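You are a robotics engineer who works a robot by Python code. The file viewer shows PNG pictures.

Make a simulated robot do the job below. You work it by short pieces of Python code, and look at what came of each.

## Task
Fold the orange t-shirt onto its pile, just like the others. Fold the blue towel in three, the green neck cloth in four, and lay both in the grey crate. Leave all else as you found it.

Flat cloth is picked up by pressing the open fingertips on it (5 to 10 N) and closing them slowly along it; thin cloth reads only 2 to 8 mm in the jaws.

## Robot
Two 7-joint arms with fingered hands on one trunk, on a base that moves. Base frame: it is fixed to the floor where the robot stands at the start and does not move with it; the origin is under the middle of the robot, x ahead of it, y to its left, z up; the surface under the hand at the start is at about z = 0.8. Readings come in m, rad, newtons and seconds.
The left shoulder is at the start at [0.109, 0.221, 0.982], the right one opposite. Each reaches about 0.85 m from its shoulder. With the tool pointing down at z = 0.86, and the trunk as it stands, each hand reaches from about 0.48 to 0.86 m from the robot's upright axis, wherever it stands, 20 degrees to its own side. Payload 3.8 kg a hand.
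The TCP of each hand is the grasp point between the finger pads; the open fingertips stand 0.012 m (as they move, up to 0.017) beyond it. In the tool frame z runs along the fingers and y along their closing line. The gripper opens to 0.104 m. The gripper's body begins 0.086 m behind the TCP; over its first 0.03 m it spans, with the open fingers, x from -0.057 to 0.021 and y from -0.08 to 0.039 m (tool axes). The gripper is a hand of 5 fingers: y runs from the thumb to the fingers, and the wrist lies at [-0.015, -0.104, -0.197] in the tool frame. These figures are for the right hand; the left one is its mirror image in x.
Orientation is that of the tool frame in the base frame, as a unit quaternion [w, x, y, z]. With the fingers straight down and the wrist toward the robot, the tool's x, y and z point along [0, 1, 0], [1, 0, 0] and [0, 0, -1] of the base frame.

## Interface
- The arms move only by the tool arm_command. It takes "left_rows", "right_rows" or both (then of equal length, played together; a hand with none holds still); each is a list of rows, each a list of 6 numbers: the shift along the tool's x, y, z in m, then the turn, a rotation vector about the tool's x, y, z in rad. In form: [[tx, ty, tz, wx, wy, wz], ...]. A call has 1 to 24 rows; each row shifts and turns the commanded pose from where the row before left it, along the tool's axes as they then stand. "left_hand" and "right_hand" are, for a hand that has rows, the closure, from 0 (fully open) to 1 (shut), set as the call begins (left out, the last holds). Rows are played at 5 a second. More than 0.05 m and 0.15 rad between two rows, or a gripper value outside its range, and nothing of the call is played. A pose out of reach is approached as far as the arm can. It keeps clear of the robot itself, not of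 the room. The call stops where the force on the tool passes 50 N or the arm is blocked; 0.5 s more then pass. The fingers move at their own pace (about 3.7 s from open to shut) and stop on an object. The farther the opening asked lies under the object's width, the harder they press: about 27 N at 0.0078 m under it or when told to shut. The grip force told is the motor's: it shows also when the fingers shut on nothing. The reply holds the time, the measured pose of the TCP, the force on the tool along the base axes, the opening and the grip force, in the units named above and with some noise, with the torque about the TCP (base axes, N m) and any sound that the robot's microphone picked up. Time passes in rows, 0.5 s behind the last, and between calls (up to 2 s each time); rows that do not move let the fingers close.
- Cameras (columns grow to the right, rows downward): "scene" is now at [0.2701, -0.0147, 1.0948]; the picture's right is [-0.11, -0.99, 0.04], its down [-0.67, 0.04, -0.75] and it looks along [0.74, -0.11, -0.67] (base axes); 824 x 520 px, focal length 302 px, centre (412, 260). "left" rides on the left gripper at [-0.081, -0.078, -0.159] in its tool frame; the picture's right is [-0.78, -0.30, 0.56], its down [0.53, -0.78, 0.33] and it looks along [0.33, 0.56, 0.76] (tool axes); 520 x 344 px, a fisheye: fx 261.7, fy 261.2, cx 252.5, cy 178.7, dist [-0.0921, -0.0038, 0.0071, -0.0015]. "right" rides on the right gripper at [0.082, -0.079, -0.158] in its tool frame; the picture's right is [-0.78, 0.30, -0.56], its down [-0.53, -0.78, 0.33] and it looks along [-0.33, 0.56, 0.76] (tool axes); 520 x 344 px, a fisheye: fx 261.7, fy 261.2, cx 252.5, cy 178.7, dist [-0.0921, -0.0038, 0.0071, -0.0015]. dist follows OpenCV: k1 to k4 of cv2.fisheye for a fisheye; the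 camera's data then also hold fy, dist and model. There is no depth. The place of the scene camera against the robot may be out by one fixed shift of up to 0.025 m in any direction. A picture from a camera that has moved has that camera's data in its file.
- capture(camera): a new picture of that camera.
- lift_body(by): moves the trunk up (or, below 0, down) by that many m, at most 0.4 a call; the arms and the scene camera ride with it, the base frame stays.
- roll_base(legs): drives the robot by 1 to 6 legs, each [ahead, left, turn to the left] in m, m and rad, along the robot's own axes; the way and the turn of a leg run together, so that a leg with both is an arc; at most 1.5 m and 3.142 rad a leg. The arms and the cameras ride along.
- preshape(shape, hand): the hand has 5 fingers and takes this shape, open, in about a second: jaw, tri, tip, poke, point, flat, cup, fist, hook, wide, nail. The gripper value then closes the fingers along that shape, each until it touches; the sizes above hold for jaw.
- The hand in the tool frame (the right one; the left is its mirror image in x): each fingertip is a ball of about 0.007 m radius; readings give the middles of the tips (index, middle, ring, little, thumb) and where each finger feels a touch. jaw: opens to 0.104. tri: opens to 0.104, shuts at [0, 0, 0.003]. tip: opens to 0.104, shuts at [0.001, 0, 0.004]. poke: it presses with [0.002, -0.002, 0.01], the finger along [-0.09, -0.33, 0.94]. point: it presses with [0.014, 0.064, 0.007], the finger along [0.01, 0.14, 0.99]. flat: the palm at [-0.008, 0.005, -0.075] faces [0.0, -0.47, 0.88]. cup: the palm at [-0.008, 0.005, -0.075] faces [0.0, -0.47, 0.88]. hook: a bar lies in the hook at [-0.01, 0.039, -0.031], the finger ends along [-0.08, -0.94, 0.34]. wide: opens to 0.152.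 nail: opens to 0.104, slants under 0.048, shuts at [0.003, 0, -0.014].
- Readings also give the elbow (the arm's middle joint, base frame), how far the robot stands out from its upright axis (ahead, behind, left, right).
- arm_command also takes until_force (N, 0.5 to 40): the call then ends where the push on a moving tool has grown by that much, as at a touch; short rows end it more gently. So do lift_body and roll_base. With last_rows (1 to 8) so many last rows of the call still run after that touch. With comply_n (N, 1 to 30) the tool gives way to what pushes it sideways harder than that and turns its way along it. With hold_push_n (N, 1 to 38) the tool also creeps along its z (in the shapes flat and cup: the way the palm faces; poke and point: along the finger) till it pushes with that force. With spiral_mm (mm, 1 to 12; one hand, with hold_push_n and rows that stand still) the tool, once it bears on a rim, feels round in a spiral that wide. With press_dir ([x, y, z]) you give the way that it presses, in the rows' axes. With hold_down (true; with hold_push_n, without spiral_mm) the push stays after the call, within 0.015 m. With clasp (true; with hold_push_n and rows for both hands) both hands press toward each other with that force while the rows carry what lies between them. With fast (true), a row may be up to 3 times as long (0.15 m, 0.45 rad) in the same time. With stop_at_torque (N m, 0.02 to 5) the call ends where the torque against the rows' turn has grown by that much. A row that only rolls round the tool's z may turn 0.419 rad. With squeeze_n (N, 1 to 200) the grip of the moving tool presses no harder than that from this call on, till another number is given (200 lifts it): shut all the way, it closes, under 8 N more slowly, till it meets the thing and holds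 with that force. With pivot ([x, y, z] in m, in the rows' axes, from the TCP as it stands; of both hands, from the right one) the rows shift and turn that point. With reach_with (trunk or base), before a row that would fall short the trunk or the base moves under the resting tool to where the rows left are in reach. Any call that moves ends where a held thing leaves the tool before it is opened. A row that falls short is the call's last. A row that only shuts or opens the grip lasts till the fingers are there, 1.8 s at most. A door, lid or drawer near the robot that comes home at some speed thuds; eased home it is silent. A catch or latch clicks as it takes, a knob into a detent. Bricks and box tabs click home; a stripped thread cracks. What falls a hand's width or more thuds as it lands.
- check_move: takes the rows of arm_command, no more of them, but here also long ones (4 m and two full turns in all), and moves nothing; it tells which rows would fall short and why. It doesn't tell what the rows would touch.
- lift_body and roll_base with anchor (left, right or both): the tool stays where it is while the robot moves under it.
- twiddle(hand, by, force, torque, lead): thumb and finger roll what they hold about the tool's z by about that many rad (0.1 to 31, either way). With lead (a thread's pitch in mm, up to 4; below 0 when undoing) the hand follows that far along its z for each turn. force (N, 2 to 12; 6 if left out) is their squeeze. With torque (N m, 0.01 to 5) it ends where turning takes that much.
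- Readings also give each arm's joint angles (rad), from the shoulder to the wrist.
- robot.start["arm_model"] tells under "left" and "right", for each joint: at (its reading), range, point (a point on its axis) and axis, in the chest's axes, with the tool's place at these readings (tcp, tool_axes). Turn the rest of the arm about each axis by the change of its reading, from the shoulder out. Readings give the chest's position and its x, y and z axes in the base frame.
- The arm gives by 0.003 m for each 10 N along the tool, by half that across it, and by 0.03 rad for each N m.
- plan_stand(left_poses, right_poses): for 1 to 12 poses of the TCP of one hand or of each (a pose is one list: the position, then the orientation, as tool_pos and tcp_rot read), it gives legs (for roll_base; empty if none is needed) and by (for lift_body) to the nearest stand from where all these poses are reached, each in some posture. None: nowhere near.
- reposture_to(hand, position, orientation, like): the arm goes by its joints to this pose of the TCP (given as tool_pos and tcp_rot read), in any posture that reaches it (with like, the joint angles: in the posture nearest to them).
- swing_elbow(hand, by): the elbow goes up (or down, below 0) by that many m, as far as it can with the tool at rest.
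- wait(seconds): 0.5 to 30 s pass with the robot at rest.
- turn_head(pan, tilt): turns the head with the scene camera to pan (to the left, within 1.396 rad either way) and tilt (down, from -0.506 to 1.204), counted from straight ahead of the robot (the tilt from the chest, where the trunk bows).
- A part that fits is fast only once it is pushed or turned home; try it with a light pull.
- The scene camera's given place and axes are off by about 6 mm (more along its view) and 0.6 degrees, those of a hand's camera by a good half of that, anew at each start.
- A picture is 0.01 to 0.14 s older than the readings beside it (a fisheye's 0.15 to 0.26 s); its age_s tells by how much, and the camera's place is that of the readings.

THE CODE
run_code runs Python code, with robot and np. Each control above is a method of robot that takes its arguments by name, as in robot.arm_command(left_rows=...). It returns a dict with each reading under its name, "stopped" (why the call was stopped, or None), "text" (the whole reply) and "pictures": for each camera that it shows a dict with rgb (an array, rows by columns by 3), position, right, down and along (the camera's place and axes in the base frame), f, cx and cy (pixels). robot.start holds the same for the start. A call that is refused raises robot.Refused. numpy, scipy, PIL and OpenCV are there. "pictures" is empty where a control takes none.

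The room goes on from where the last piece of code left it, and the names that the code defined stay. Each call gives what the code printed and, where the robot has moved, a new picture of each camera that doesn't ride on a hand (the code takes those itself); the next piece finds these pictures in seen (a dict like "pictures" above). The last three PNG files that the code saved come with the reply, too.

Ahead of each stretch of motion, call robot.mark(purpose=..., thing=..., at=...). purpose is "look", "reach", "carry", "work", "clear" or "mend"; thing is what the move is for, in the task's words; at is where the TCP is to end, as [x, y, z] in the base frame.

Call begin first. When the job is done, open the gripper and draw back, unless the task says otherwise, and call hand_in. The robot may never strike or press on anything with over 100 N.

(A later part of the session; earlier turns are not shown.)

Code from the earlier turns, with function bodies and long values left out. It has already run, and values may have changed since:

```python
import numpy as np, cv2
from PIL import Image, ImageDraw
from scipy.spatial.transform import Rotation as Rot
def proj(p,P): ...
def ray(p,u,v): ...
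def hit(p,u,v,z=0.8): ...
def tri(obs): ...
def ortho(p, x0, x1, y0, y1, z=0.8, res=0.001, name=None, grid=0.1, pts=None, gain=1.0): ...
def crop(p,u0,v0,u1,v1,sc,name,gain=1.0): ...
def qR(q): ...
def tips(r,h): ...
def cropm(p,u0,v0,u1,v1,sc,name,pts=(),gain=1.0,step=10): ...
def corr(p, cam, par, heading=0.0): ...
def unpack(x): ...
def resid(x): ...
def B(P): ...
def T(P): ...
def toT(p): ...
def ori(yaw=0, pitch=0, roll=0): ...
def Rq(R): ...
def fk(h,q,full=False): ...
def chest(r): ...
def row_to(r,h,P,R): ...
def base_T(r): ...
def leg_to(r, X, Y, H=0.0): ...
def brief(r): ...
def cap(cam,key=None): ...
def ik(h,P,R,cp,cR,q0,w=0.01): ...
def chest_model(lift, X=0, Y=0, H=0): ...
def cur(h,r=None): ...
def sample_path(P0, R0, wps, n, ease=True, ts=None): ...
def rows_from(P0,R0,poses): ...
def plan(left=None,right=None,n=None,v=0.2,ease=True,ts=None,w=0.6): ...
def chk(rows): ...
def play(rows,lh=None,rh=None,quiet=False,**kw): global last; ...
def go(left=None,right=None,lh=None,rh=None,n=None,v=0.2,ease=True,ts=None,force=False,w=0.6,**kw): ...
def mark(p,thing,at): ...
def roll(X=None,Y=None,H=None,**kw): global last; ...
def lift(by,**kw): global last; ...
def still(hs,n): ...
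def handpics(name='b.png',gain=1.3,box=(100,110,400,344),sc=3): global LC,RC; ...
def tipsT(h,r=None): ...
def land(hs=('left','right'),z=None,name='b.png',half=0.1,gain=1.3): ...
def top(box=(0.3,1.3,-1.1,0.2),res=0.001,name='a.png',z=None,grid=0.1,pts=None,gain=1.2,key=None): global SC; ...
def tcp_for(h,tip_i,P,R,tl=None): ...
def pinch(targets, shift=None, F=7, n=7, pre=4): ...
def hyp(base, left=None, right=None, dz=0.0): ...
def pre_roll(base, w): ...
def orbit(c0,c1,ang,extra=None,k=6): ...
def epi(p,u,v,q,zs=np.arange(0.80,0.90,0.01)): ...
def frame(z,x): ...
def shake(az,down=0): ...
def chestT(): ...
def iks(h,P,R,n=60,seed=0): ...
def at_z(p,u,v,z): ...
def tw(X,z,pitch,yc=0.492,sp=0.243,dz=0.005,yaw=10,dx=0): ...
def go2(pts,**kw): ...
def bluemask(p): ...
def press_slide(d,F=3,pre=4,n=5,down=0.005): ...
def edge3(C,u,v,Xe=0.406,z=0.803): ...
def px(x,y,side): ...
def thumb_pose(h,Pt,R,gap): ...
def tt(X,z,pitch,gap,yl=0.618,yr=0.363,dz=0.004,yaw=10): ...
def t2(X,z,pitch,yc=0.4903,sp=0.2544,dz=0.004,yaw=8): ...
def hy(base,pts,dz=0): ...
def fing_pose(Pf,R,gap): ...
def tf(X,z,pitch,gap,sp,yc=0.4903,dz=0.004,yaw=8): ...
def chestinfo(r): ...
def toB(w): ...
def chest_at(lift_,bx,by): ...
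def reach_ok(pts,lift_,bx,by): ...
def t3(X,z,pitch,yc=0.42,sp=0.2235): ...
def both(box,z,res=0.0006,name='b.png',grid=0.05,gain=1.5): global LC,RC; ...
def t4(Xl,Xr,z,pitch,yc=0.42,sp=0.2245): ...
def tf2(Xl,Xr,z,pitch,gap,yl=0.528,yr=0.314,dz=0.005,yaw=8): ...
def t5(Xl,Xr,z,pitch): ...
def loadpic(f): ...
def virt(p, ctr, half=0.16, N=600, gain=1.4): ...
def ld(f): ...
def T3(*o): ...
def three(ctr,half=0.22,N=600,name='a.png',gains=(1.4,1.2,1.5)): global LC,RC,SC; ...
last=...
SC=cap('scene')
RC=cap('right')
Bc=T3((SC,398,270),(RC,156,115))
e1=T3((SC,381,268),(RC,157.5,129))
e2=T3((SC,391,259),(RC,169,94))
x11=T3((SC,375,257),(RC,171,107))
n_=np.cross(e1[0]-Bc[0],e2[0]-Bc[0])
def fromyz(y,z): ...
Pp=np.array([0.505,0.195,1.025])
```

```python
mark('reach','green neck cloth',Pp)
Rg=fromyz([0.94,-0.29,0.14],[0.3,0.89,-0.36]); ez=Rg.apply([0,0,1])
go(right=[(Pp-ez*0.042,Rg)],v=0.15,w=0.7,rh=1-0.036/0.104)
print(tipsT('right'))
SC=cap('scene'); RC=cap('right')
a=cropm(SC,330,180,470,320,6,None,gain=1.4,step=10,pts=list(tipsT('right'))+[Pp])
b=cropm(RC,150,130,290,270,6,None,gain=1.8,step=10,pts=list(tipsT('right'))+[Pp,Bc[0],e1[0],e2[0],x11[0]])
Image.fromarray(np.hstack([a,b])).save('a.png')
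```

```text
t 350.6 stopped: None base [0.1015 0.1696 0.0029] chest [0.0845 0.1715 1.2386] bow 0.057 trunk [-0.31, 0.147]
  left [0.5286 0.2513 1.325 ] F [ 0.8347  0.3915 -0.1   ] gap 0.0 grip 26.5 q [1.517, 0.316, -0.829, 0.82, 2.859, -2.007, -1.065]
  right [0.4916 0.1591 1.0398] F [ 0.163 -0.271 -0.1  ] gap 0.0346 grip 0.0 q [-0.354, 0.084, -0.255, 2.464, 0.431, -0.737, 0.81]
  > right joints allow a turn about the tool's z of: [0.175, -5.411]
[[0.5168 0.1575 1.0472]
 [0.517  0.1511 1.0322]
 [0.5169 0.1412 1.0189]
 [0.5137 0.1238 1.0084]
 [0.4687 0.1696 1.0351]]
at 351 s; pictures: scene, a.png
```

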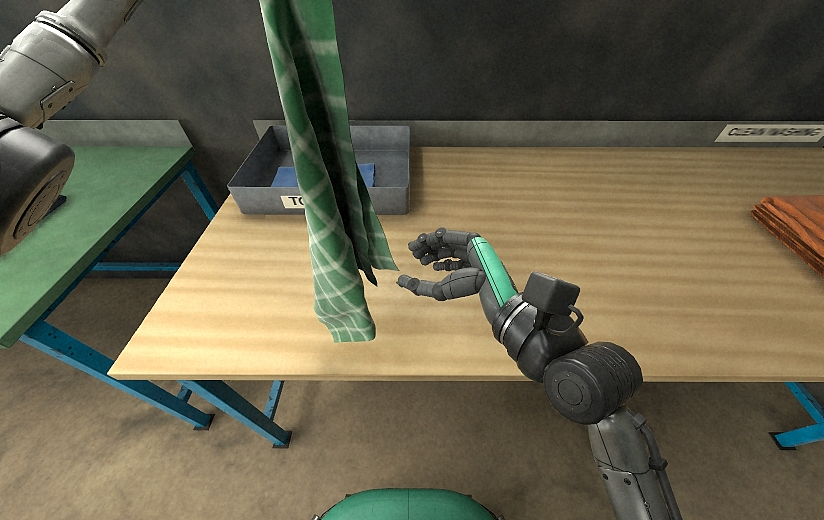

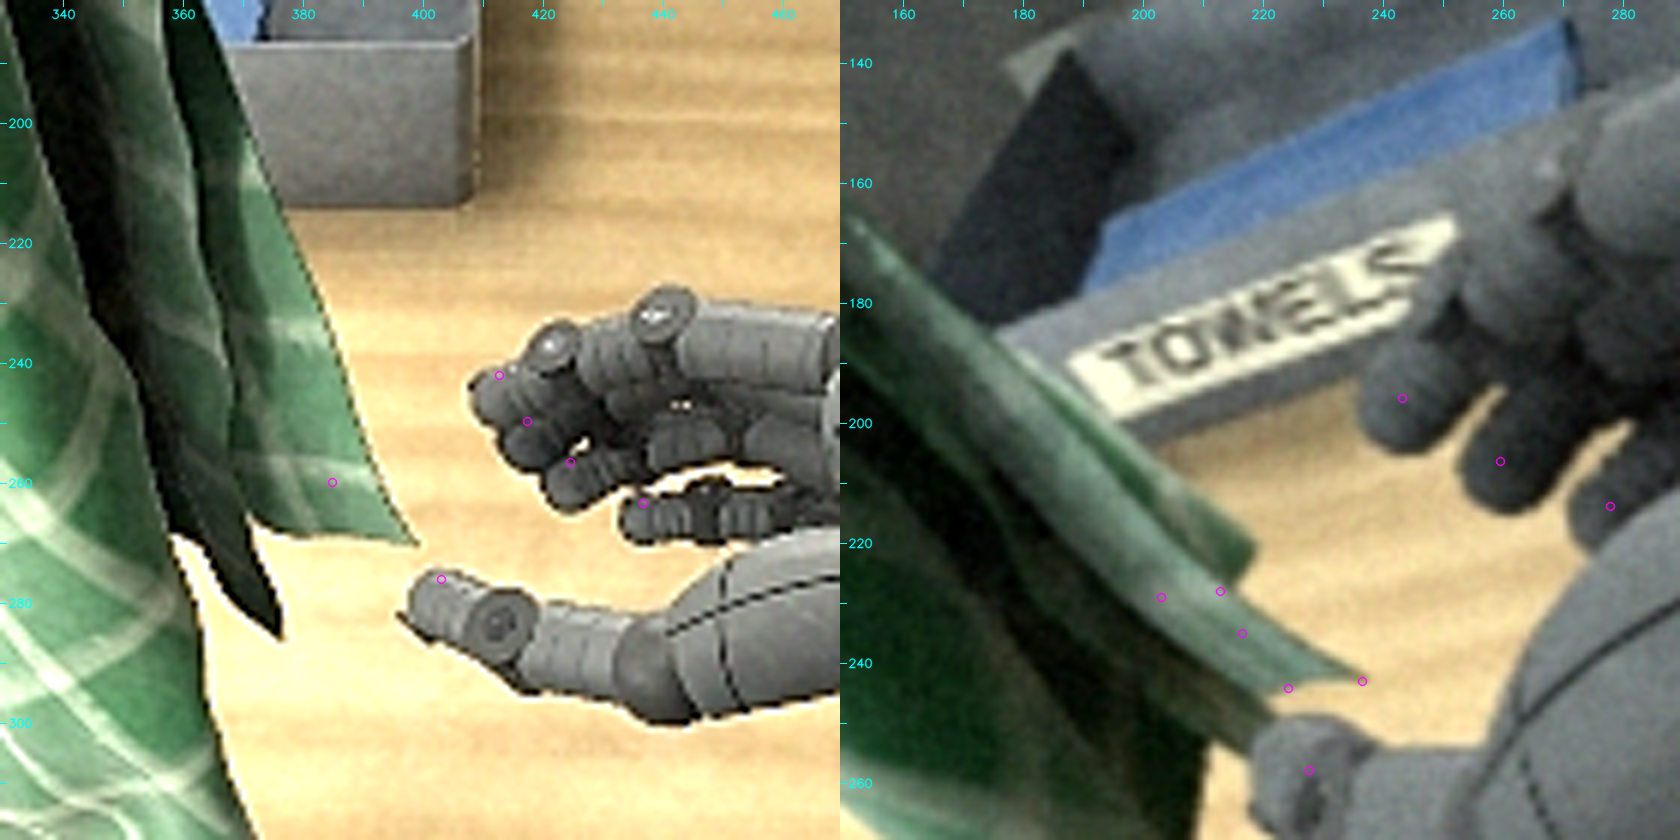

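```python
go(right=[(Pp+[0.001,0,0.003]-ez*0.001,Rg)],v=0.05,quiet=True)
play({'right':[[0.0]*6]*7},rh=1)
P,R=cur('right'); print(R.inv().apply(tipsT('right')-P)[[0,1,4]])
SC=cap('scene'); RC=cap('right')
a=cropm(SC,330,180,470,320,6,None,gain=1.4,step=10)
b=cropm(RC,150,130,290,270,6,None,gain=1.8,step=10)
Image.fromarray(np.hstack([a,b])).save('a.png')
```

```text
t 355.2 stopped: None base [0.1015 0.1696 0.0029] chest [0.0848 0.1714 1.2379] bow 0.057 trunk [-0.31, 0.147]
  left [0.5288 0.2512 1.325 ] F [0.6395 0.3479 0.    ] gap 0.0 grip 27.1 q [1.518, 0.316, -0.829, 0.82, 2.859, -2.007, -1.063]
  right [0.5049 0.1936 1.0279] F [ 0.2388 -0.1516  0.    ] gap 0.0 grip 27.0 q [-0.264, 0.115, -0.386, 2.372, 0.248, -0.679, 0.986]
  > right joints allow a turn about the tool's z of: [0.175, -5.585]
[[ 0.0081  0.0045  0.0048]
 [-0.0056  0.0039  0.0053]
 [ 0.0014 -0.0023  0.0041]]
at 355 s; pictures: scene, a.png
```

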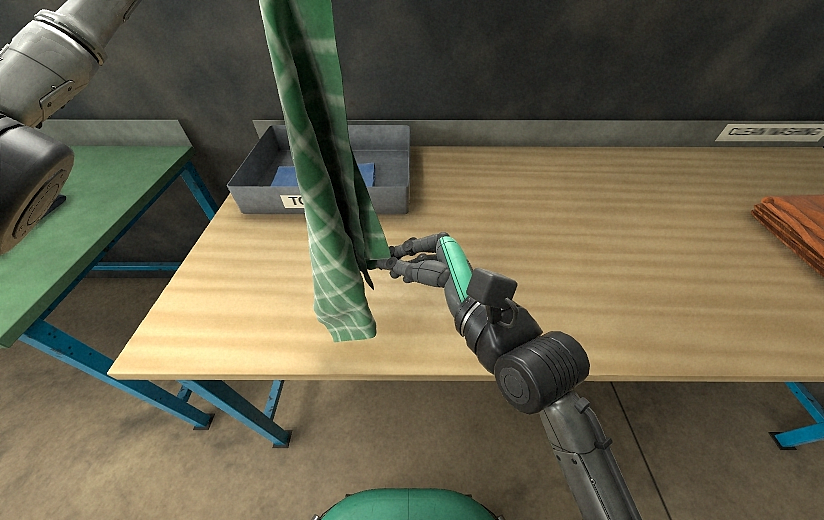

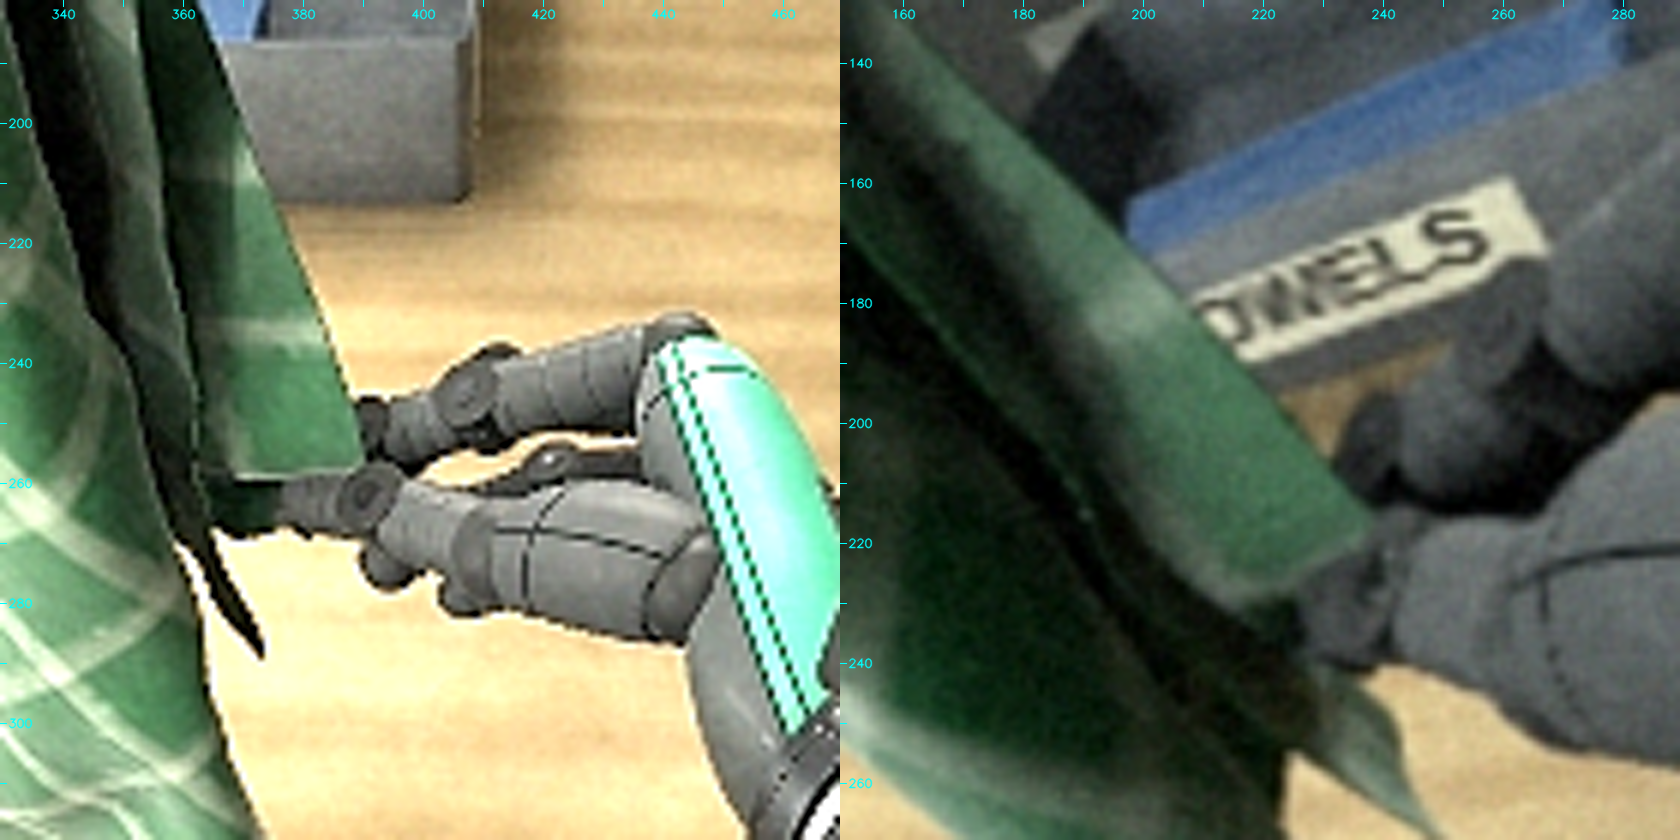

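```python
def pair(c,psi,pitch,sp,toe=8,rl=0,dz=0.005):
    v=np.array([-np.sin(np.radians(psi)),np.cos(np.radians(psi)),0]); c=np.array(c,float)
    return (c+v*sp/2,ori(psi-toe,pitch,-rl)),(c-v*sp/2+[0,0,dz],ori(psi+toe,pitch,rl))
def bnow(): b=base_T(last); return (b[0],b[1],np.degrees(b[2]))
psi=-40; U=np.array([np.cos(np.radians(psi)),np.sin(np.radians(psi)),0])
for N0,bs in ((np.array([0.575,0.10,0]),bnow()),(np.array([0.575,0.05,0]),bnow()),(np.array([0.575,0.05,0]),(0.10,0.17,-20))):
    seq=[pair(N0+[0,0,1.2],psi,40,0.3),pair(N0+[0,0,1.13],psi,40,0.3),pair(N0+U*0.1+[0,0,1.05],psi,35,0.3),pair(N0+U*0.18+[0,0,0.97],psi,30,0.3),pair(N0+U*0.1+[0,0,0.9],psi,38,0.3),pair(N0+U*0.02+[0,0,0.825],psi,42,0.3),pair(N0-U*0.02+[0,0,0.84],psi,42,0.3)]
    print(N0,bs,hy(bs,seq)[:600])
    print(seq[-2][0][0],seq[-2][1][0],seq[3][0][0])
```

```text
[0.575 0.1   0.   ] (np.float64(0.10154053048359932), np.float64(0.16963575881608584), np.float64(0.1668158456611363)) right hand would fall short: row 1, 2, 3, 4 (row 1: joint 4 at its end (1 is at the shoulder); short by 0.236 m and 1.222 rad; another posture of the arm reaches the last pose; with reach_with the robot looks for a place from which the rows are in reach)
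[0.6867 0.2021 0.825 ] [ 0.4939 -0.0278  0.83  ] [0.8093 0.0992 0.97  ]
[0.575 0.05  0.   ] (np.float64(0.10154053048359932), np.float64(0.16963575881608584), np.float64(0.1668158456611363)) right hand would fall short: row 1, 2, 3, 4 (row 1: joint 4 at its end (1 is at the shoulder); short by 0.273 m and 1.239 rad; another posture of the arm reaches the last pose; with reach_with the robot looks for a place from which the rows are in reach)
[0.6867 0.1521 0.825 ] [ 0.4939 -0.0778  0.83  ] [0.8093 0.0492 0.97  ]
[0.575 0.05  0.   ] (0.1, 0.17, -20) right hand would fall short: row 1, 2 (row 1: joint 4 at its end (1 is at the shoulder); short by 0.159 m and 0.942 rad; another posture of the arm reaches the last pose; with reach_with the robot looks for a place from which the rows are in reach)
[0.6867 0.1521 0.825 ] [ 0.4939 -0.0778  0.83  ] [0.8093 0.0492 0.97  ]
at 357 s; pictures: scene
```

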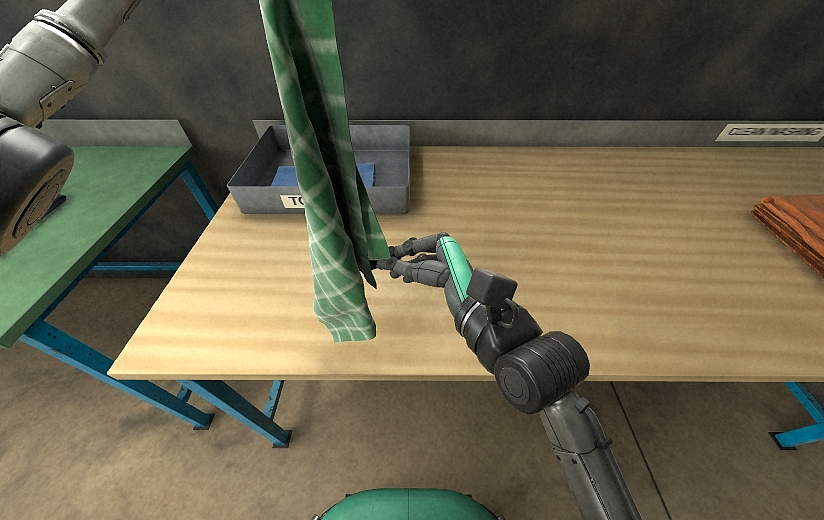

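```python
psi=-18; U=np.array([np.cos(np.radians(psi)),np.sin(np.radians(psi)),0])
for N0 in (np.array([0.60,0.12,0]),np.array([0.63,0.12,0])):
    seq=[pair(N0+[0,0,1.2],psi,25,0.3),pair(N0+[0,0,1.13],psi,25,0.3),pair(N0+U*0.1+[0,0,1.05],psi,32,0.3),pair(N0+U*0.18+[0,0,0.97],psi,38,0.3),pair(N0+U*0.1+[0,0,0.9],psi,40,0.3),pair(N0+U*0.02+[0,0,0.825],psi,42,0.3),pair(N0-U*0.02+[0,0,0.84],psi,42,0.3)]
    print(N0,hy(bnow(),seq)[:500])
def segd(a,b,c,d):
    t=np.linspace(0,1,25)[:,None]; A=a+(b-a)*t; C=c+(d-c)*t
    return np.linalg.norm(A[:,None]-C[None],axis=2).min()
def arms(pr,bs,lift_,q0=None):
    cp,cR=chest_at(lift_,0,0); Rb=Rot.from_euler('z',bs[2],degrees=True); cp=Rb.apply(cp)+[bs[0],bs[1],0]; cR=Rb.as_matrix()@cR
    q0=q0 or {'left':[0.5,0.33,-0.5,1.5,0.35,-1.33,0.3],'right':[0.65,0.33,-0.7,1.47,0.39,-1.3,0.5]}
    o={}
    for i,h in enumerate(('left','right')):
        q,e=ik(h,pr[i][0],pr[i][1],cp,cR,q0[h]); pts=cp+fk(h,q,True)[2]@cR.T; o[h]=(q,e,pts)
    return o,segd(o['left'][2][3],o['left'][2][5],o['right'][2][3],o['right'][2][5])
for bs in ((0.2,0.0,0),(0.2,-0.08,0),(0.2,-0.08,20),(0.2,-0.15,25)):
    for z in (0.81,1.05):
        o,d=arms(pair([0.69,0.09,z],72,0,0.135,toe=5,rl=14),bs,0.2)
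        print(bs,z,round(d,3),[(round(o[h][1],3),o[h][0].round(2).tolist()) for h in o])
```

```text
[0.6  0.12 0.  ] right hand would fall short: row 1, 2 (row 1: joint 4 at its end (1 is at the shoulder); short by 0.219 m and 0.925 rad; another posture of the arm reaches the last pose; with reach_with the robot looks for a place from which the rows are in reach)
[0.63 0.12 0.  ] every row is in reach
(0.2, 0.0, 0) 0.81 0.178 [(np.float64(0.0), [0.09, 0.0, -0.55, 1.9, -0.67, -1.73, 1.63]), (np.float64(0.002), [1.22, -0.22, -0.71, 0.19, 1.29, -1.2, -1.14])]
(0.2, 0.0, 0) 1.05 0.212 [(np.float64(0.032), [0.31, -0.37, -0.45, 2.19, -1.06, -1.98, 1.0]), (np.float64(0.0), [1.34, -0.05, -0.64, 0.83, 1.25, -1.6, -0.6])]
(0.2, -0.08, 0) 0.81 0.195 [(np.float64(0.0), [0.02, 0.14, -0.39, 2.02, -0.54, -1.67, 1.54]), (np.float64(0.035), [1.25, -0.37, -0.73, 0.07, 1.26, -1.1, -1.09])]
(0.2, -0.08, 0) 1.05 0.2 [(np.float64(0.011), [0.38, -0.37, -0.23, 2.28, -1.02, -1.98, 0.77]), (np.float64(0.0), [1.52, -0.3, -0.63, 0.4, 1.21, -1.47, -0.7])]
(0.2, -0.08, 20) 0.81 0.23 [(np.float64(0.0), [0.22, -0.04, -0.63, 1.75, -0.56, -1.57, 1.45]), (np.float64(0.0), [0.9, 0.23, -0.67, 0.94, 1.2, -1.19, -0.67])]
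(0.2, -0.08, 20) 1.05 0.249 [(np.float64(0.014), [0.49, -0.37, -0.5, 2.0, -0.79, -1.98, 0.94]), (np.float64(0.0), [1.16, 0.26, -0.54, 1.22, 1.19, -1.6, -0.32])]
(0.2, -0.15, 25) 0.81 0.24 [(np.float64(0.0), [0.27, 0.01, -0.56, 1.72, -0.45, -1.49, 1.34]), (np.float64(0.0), [0.95, 0.16, -0.66, 0.82, 1.16, -1.12, -0.63])]
(0.2, -0.15, 25) 1.05 0.253 [(np.float64(0.0), [0.58, -0.34, -0.38, 1.95, -0.67, -1.97, 0.85]), (np.float64(0.0), [1.2, 0.2, -0.54, 1.12, 1.12, -1.55, -0.28])]
at 357 s; pictures: scene
```

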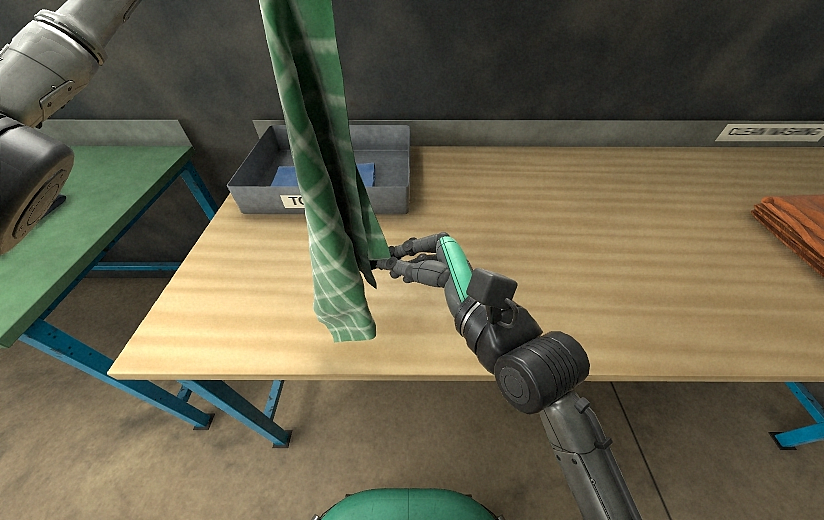

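```python
from scipy.spatial.transform import Slerp
def spread_rows(endpair,n=22,dmid=0.27):
    (PL,RL),(PR,RR)=cur('left'),cur('right'); (QL,SL),(QR,SR)=endpair
    c0,c1=(PL+PR)/2,(QL+QR)/2; d0,d1=PL-PR,QL-QR; l0,l1=np.linalg.norm(d0),np.linalg.norm(d1)
    ax=np.cross(d0,d1); ang=np.arctan2(np.linalg.norm(ax),np.dot(d0,d1)); ax/=np.linalg.norm(ax)
    sl=Slerp([0,1],Rot.concatenate([RL,SL])); sr=Slerp([0,1],Rot.concatenate([RR,SR])); WL=[];WR=[]
    for k in range(1,n+1):
        u=k/n;u=0.4*u+0.6*(3*u*u-2*u**3)
        l=l0+(l1-l0)*u-4*u*(1-u)*((l0+l1)/2-dmid); d=Rot.from_rotvec(ax*ang*u).apply(d0/l0)*l; c=c0+(c1-c0)*u
        WL.append((c+d/2,sl(u)));WR.append((c-d/2,sr(u)))
    return {'left':rows_from(PL,RL,WL),'right':rows_from(PR,RR,WR)}
for psi,N0 in ((-20,np.array([0.63,0.07,0])),(-20,np.array([0.62,0.05,0])),(-24,np.array([0.63,0.05,0]))):
    U=np.array([np.cos(np.radians(psi)),np.sin(np.radians(psi)),0])
    seq=[pair(N0+[0,0,1.19],psi,25,0.29,rl=10),pair(N0+[0,0,1.13],psi,25,0.3),pair(N0+U*0.1+[0,0,1.05],psi,35,0.3),pair(N0+U*0.17+[0,0,0.97],psi,45,0.3),pair(N0+U*0.1+[0,0,0.9],psi,43,0.3),pair(N0+U*0.02+[0,0,0.825],psi,42,0.3),pair(N0-U*0.02+[0,0,0.84],psi,42,0.3)]
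    print(psi,N0,hy(bnow(),seq)[:400]); rows=spread_rows(seq[0]); print(chk(rows)[:400], np.abs(np.array(rows['left'])).max(0).round(3))
```

```text
-20 [0.63 0.07 0.  ] right hand would fall short: row 1 (row 1: joint 4 at its end (1 is at the shoulder); short by 0.226 m and 0.733 rad; another posture of the arm reaches the last pose; with reach_with the robot looks for a place from which the rows are in reach)
right hand would fall short: row 7, 8, 9, 10 (row 7: joint 4 at its end (1 is at the shoulder); short by 0.009 m and 0.035 rad; another posture of the arm reaches the last pose; with reach_with the robot looks for a place from which the rows are in reach) [0.01  0.006 0.01  0.015 0.069 0.087]
-20 [0.62 0.05 0.  ] right hand would fall short: row 1 (row 1: joint 4 at its end (1 is at the shoulder); short by 0.248 m and 0.768 rad; another posture of the arm reaches the last pose; with reach_with the robot looks for a place from which the rows are in reach)
right hand would fall short: row 7, 8, 9, 10, 11 (row 7: joint 4 at its end (1 is at the shoulder); short by 0.018 m and 0.052 rad; another posture of the arm reaches the last pose; with reach_with the robot looks for a place from which the rows are in reach) [0.01  0.005 0.01  0.015 0.069 0.087]
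-24 [0.63 0.05 0.  ] right hand would fall short: row 1 (row 1: joint 4 at its end (1 is at the shoulder); short by 0.251 m and 0.803 rad; another posture of the arm reaches the last pose; with reach_with the robot looks for a place from which the rows are in reach)
right hand would fall short: row 6, 7, 8, 9, 10, 11, 13 (row 6: joint 4 at its end (1 is at the shoulder); short by 0.004 m and 0.017 rad; another posture of the arm reaches the last pose; with reach_with the robot looks for a place from which the rows are in reach) [0.011 0.006 0.01  0.016 0.066 0.084]
at 357 s; pictures: scene
```

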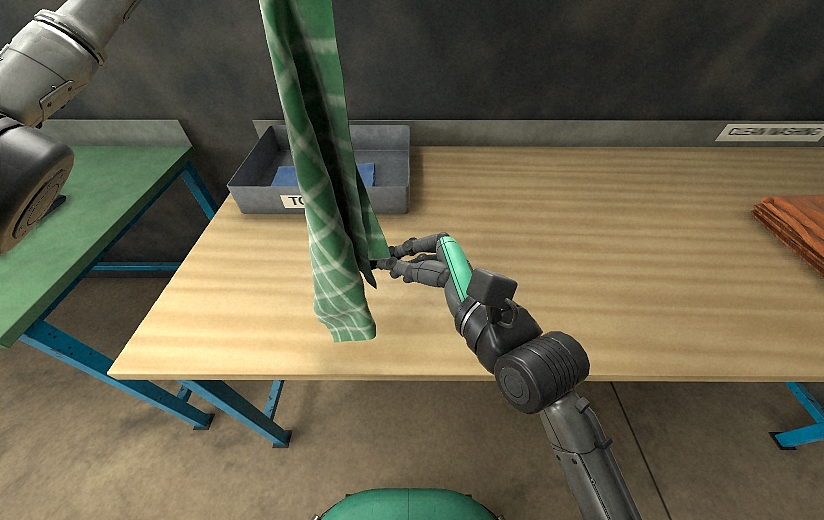

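```python
def spread_rows(endpair,n=22,dmid=0.27,bulge=(0.045,0.02,0)):
    (PL,RL),(PR,RR)=cur('left'),cur('right'); (QL,SL),(QR,SR)=endpair
    c0,c1=(PL+PR)/2,(QL+QR)/2; d0,d1=PL-PR,QL-QR; l0,l1=np.linalg.norm(d0),np.linalg.norm(d1)
    ax=np.cross(d0,d1); ang=np.arctan2(np.linalg.norm(ax),np.dot(d0,d1)); ax/=np.linalg.norm(ax)
    sl=Slerp([0,1],Rot.concatenate([RL,SL])); sr=Slerp([0,1],Rot.concatenate([RR,SR])); WL=[];WR=[]
    for k in range(1,n+1):
        u=k/n;u=0.4*u+0.6*(3*u*u-2*u**3)
        l=l0+(l1-l0)*u-4*u*(1-u)*((l0+l1)/2-dmid); d=Rot.from_rotvec(ax*ang*u).apply(d0/l0)*l; c=c0+(c1-c0)*u+4*u*(1-u)*np.array(bulge)
        WL.append((c+d/2,sl(u)));WR.append((c-d/2,sr(u)))
    return {'left':rows_from(PL,RL,WL),'right':rows_from(PR,RR,WR)}
psi=-20;N0=np.array([0.63,0.07,0]);U=np.array([np.cos(np.radians(psi)),np.sin(np.radians(psi)),0])
rows=spread_rows(pair(N0+[0,0,1.2],psi,25,0.295,rl=10),dmid=0.28)
t=chk(rows);print(t)
if 'every row' in t:
    mark('work','green neck cloth',[0.68,0.21,1.2])
    play(rows)
    for h in ('left','right'):
        P,R=cur(h); print(h,R.inv().apply(tipsT(h)-P)[[0,1,4]])
    SC=cap('scene');LC=cap('left');RC=cap('right')
    Image.fromarray(np.clip(np.hstack([LC['rgb'],RC['rgb']])*1.6,0,255).astype(np.uint8)).resize((1768,585)).save('b.png')
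```

```text
every row is in reach
t 361.5 stopped: None base [0.1015 0.1696 0.0029] chest [0.0846 0.1712 1.2393] bow 0.056 trunk [-0.31, 0.147]
  left [0.6807 0.2053 1.2002] F [ 0.2824 -0.3467  0.3   ] gap 0.0 grip 27.4 q [1.59, 0.782, -1.26, 1.768, 1.201, -0.826, 0.613]
  right [ 0.5811 -0.0694  1.2036] F [0.1837 0.5534 0.    ] gap 0.0 grip 27.3 q [0.674, 0.707, -0.099, 2.356, 0.524, -1.714, 0.744]
  > left joints allow a turn about the tool's z of: [2.094, -2.793]
  > right joints allow a turn about the tool's z of: [1.745, -4.014]
left [[-0.0077  0.0049  0.006 ]
 [ 0.0089  0.0025  0.0035]
 [-0.0001  0.0012  0.0023]]
right [[ 0.0081  0.0045  0.0048]
 [-0.0081  0.0041  0.005 ]
 [ 0.0012 -0.0015  0.0045]]
at 362 s; pictures: scene, b.png
```

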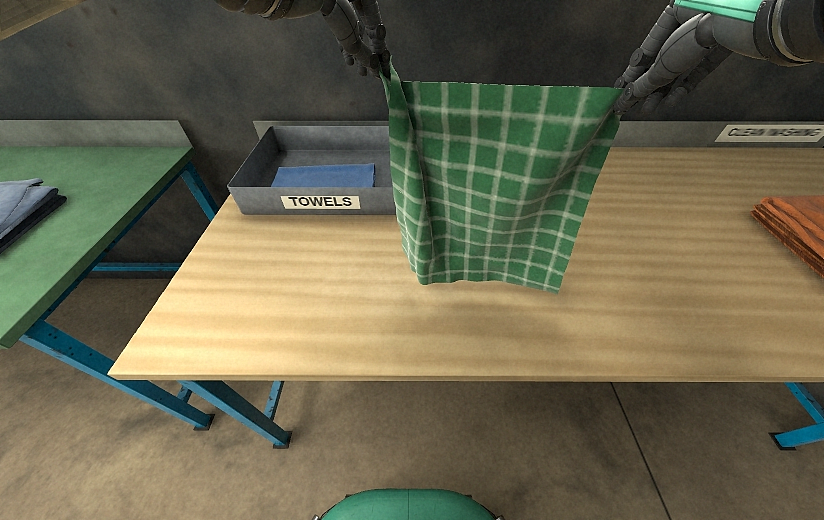

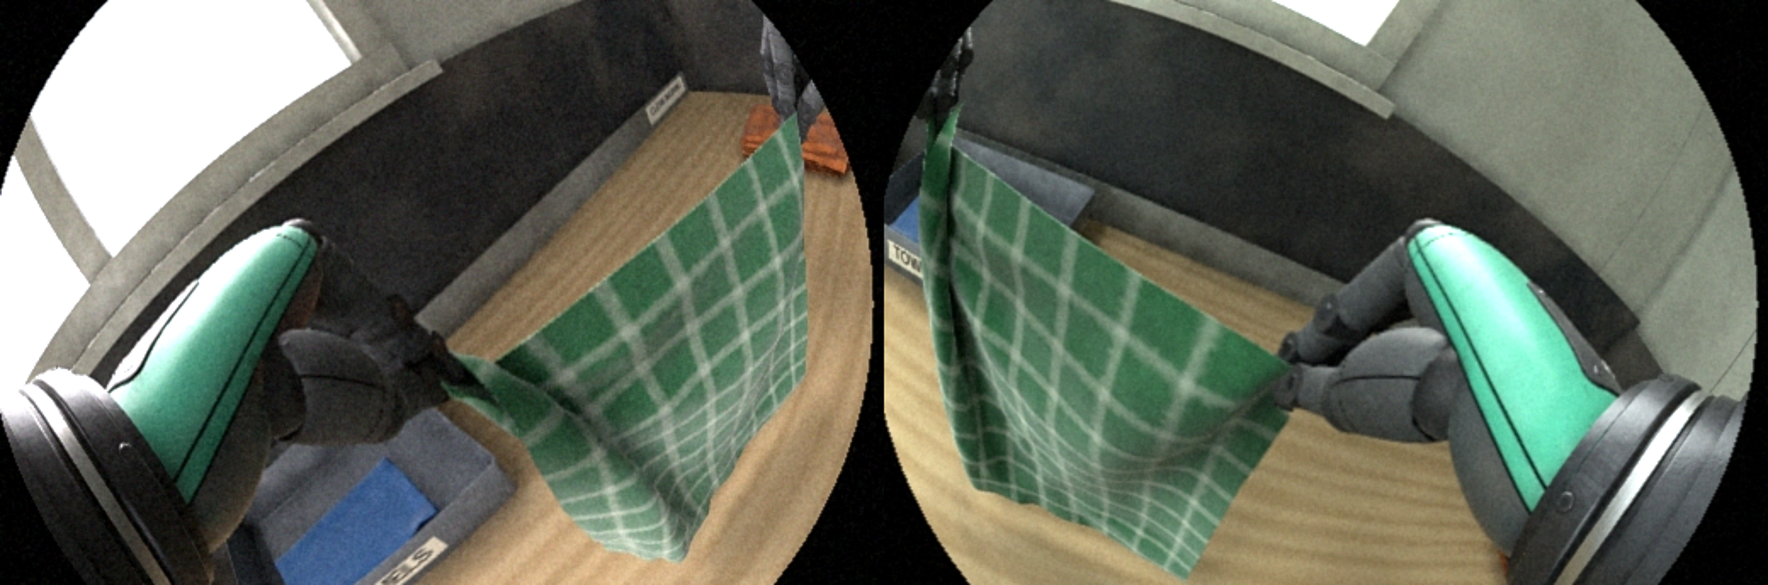

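```python
SC=cap('scene');LC=cap('left');RC=cap('right')
a=cropm(SC,360,40,500,300,4,None,gain=1.6,step=10)
b=cropm(LC,230,180,430,344,5.5,None,gain=1.7,step=10)
b=np.vstack([b,np.zeros((a.shape[0]-b.shape[0],b.shape[1],3),np.uint8)])
Image.fromarray(np.hstack([a,b])).save('a.png')
a=virt(RC,cur('left')[0]+[0,-0.02,-0.04],half=0.07,N=600,gain=2.2);b=virt(SC,cur('left')[0]+[0,-0.02,-0.04],half=0.07,N=600,gain=2.0);c_=virt(LC,cur('left')[0]+[0,-0.02,-0.03],half=0.06,N=600,gain=2.2)
Image.fromarray(np.hstack([c_,b,a])).save('b.png')
```

```text
at 364 s; pictures: a.png, b.png
```

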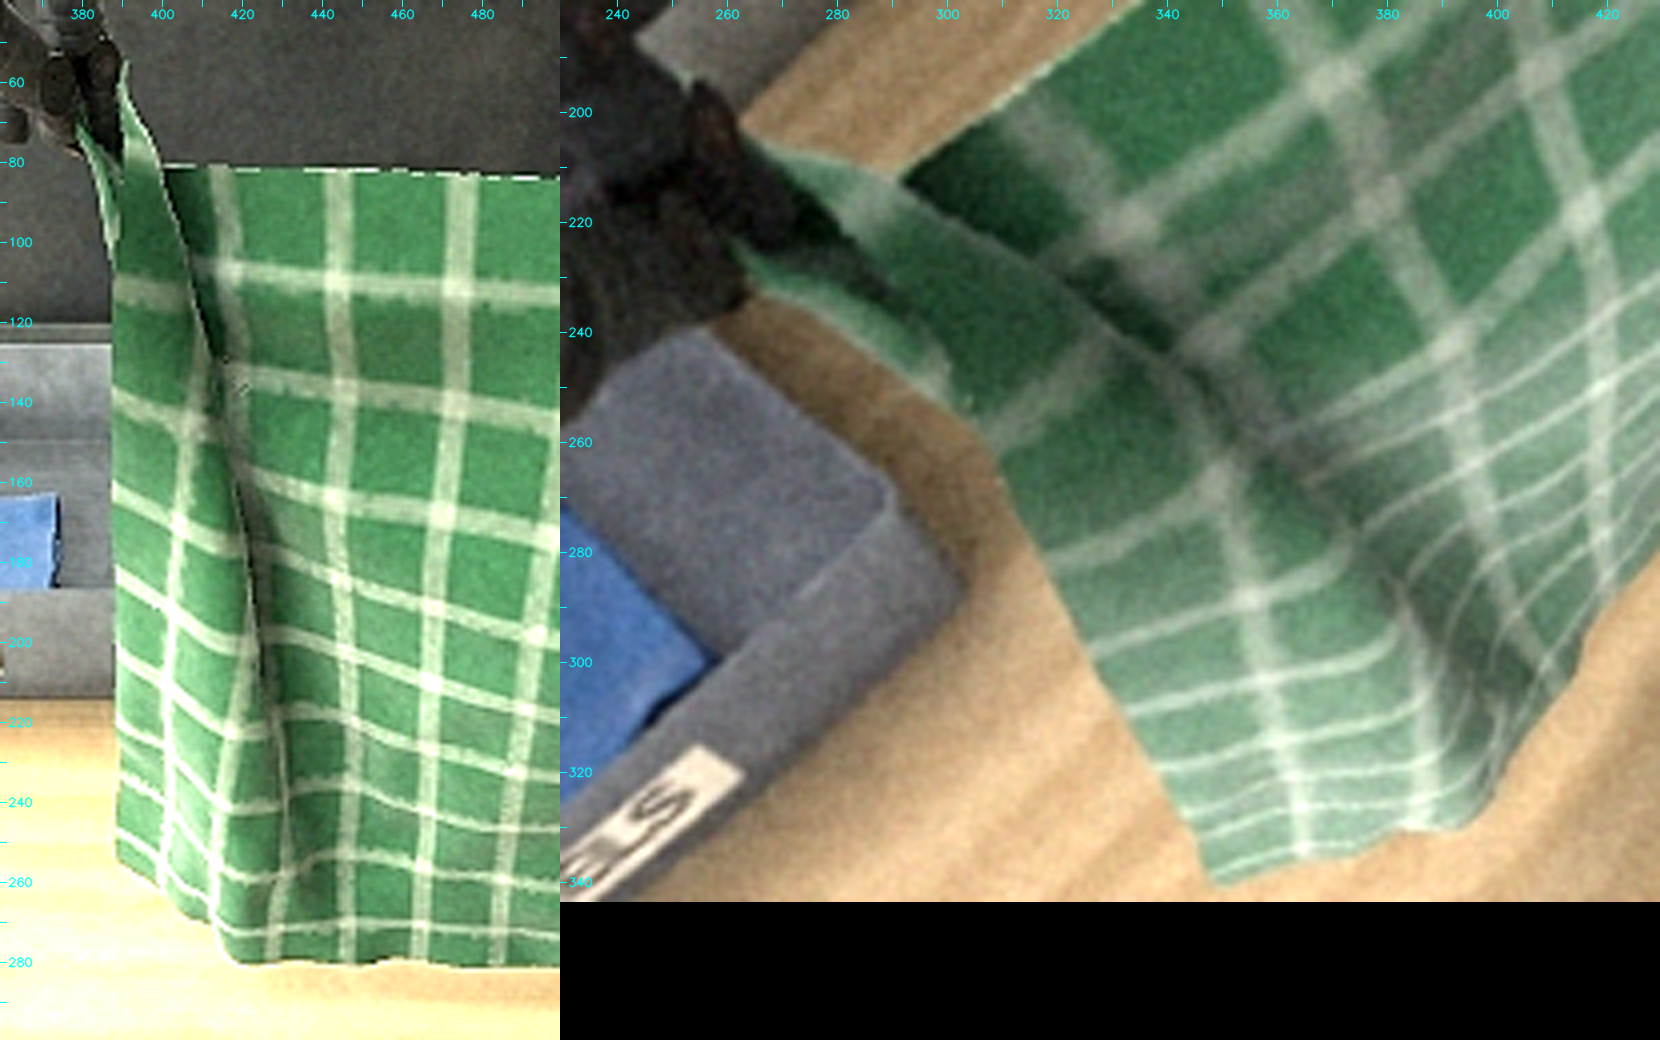

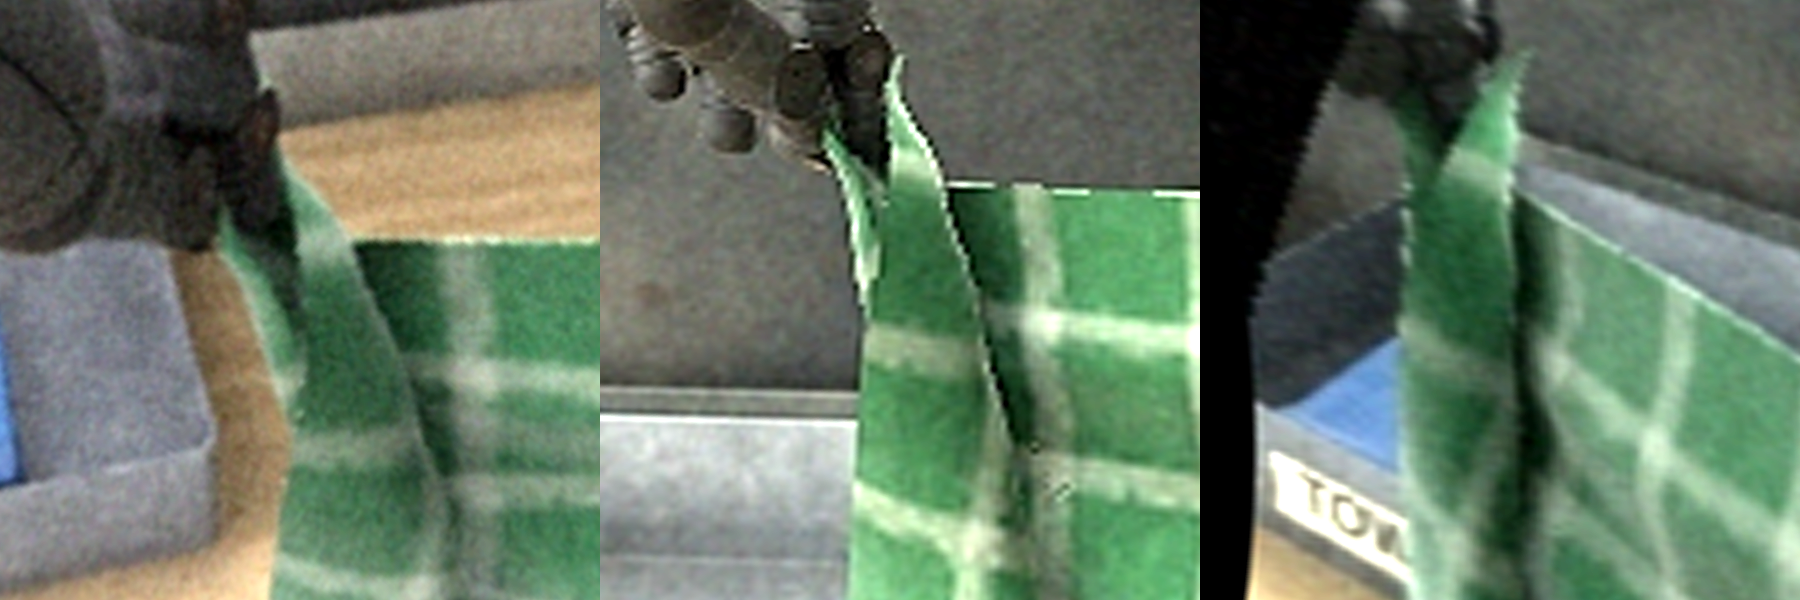

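```python
PL=cur('left')[0]
Wl=[(PL+[0,0,0.0],ori(-115,30,0))]
print(chk(plan(Wl,None,w=0.6)))
go(left=Wl,w=0.6)
last=robot.wait(seconds=0.5)
SC=cap('scene');LC=cap('left');RC=cap('right')
cropm(SC,330,30,650,310,4,'a.png',gain=1.4,step=10)
a=virt(RC,cur('left')[0]+[0,-0.02,-0.04],half=0.07,N=600,gain=2.2);b=virt(SC,cur('left')[0]+[0,-0.02,-0.04],half=0.07,N=600,gain=2.0);c_=virt(LC,cur('left')[0]+[0,-0.02,-0.03],half=0.06,N=600,gain=2.2)
Image.fromarray(np.hstack([c_,b,a])).save('b.png')
```

```text
left hand would fall short: row 13, 14, 15 (row 13: the arm is stretched; short by 0.001 m and 0.07 rad; no clear posture reaches the last pose from here; it does with the base 0.1 m ahead and 0.0 to the left; it does with the tool turned by [0.105, -0.489, 0.192] rad about the base axes; with reach_with the robot looks for a place from which the rows are in reach)
NOT MOVED: left hand would fall short: row 13, 14, 15 (row 13: the arm is stretched; short by 0.001 m and 0.07 rad; no clear posture reaches the last pose from here; it does with the base 0.1 m ahead and 0.0 to the left; it does with the tool turned by [0.105, -0.489, 0.192] rad about the base axes; with reach_with the robot looks for a place from which the rows are in reach)
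Traceback (most recent call last):
  File "code164", line 4, in <module>
    go(left=Wl,w=0.6)
    ~~^^^^^^^^^^^^^^^
  File "code13", line 66, in go
    print('NOT MOVED:',t); raise RuntimeError('reach')
                           ^^^^^^^^^^^^^^^^^^^^^^^^^^^
RuntimeError: reach
at 364 s; pictures: scene
```

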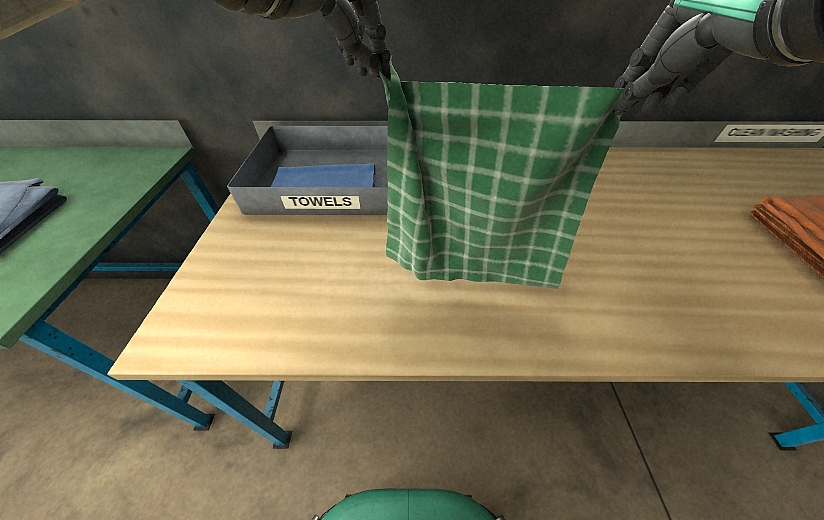

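```python
psi=30;N0=np.array([0.585,0.04,0]);U=np.array([np.cos(np.radians(psi)),np.sin(np.radians(psi)),0])
def pr(u,z,lyaw,lp,rp,sp=0.30,ps=None,c=None):
    ps=psi if ps is None else ps
    a,b=pair((N0+U*u if c is None else np.array(c))+[0,0,z],ps,rp,sp,rl=6)
    return (a[0],ori(lyaw,lp,0)),b
seq=[pr(0,1.2,-70,27,27,sp=0.296,ps=5,c=[0.615,0.06,0]),pr(0,1.2,-118,28,30,sp=0.298),pr(0,1.13,-118,28,30),pr(0.1,1.05,-105,26,38),pr(0.17,0.97,-92,24,45),pr(0.1,0.9,-105,20,43),pr(0.02,0.825,-118,15,42),pr(0.0,0.86,-118,15,42)]
rows=plan([q[0] for q in seq[:2]],[q[1] for q in seq[:2]],v=0.1,w=0.6);print(len(rows['left']),chk(rows)[:400])
print(hy(bnow(),seq)[:600])
```

```text
16 every row is in reach
every row is in reach
at 364 s; pictures: scene
```

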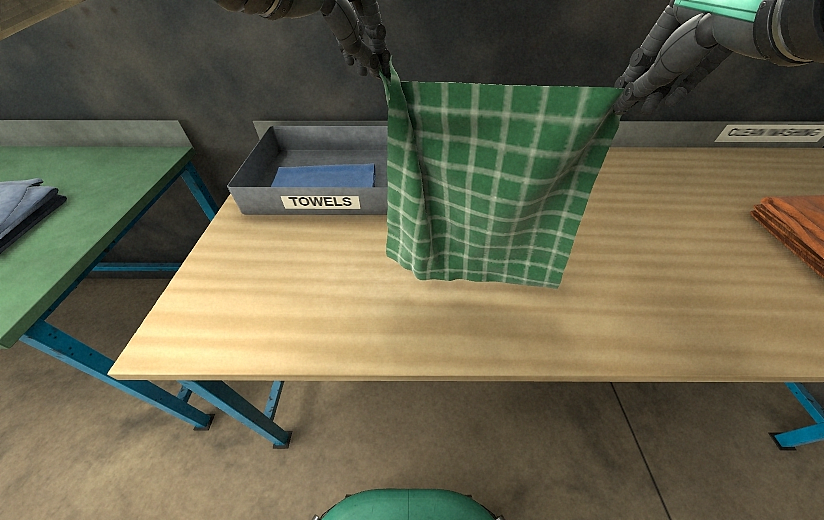

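```python
def gaps(rows):
    out=[];S={h:list(cur(h)) for h in rows}
    for i in range(len(rows['left'])):
        for h in rows:
            r_=rows[h][i];S[h][0]=S[h][0]+S[h][1].apply(r_[:3]);S[h][1]=S[h][1]*Rot.from_rotvec(r_[3:])
        out.append(np.linalg.norm(S['left'][0]-S['right'][0]))
    return np.round(out,3)
print(gaps(rows))
play(rows)
last=robot.wait(seconds=0.6)
SC=cap('scene');LC=cap('left');RC=cap('right')
cropm(SC,330,30,650,330,3.6,'a.png',gain=1.4,step=10)
a=virt(RC,cur('left')[0]+[0,-0.02,-0.04],half=0.07,N=600,gain=2.2);b=virt(SC,cur('left')[0]+[0,-0.02,-0.04],half=0.07,N=600,gain=2.0);c_=virt(LC,cur('left')[0]+[0,-0.02,-0.03],half=0.06,N=600,gain=2.2)
Image.fromarray(np.hstack([c_,b,a])).save('b.png')
```

```text
[0.291 0.29  0.29  0.29  0.291 0.292 0.295 0.297 0.298 0.298 0.298 0.298 0.298 0.298 0.298 0.298]
t 367.3 stopped: None base [0.1015 0.1696 0.0029] chest [0.0848 0.1711 1.2382] bow 0.057 trunk [-0.31, 0.147]
  left [0.5107 0.1687 1.1996] F [ 2.0092 -2.1126  0.    ] gap 0.0 grip 27.3 q [1.405, 0.552, -0.986, 1.482, 2.353, -1.484, -1.04]
  right [ 0.6594 -0.0884  1.2048] F [-1.0115  2.2331 -0.1   ] gap 0.0 grip 27.0 q [0.801, 0.67, 0.03, 1.696, 1.354, -1.388, -0.337]
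  > left joints allow a turn about the tool's z of: [1.222, -4.363]
  > right joints allow a turn about the tool's z of: [3.491, -2.443]
at 368 s; pictures: scene, a.png, b.png
```

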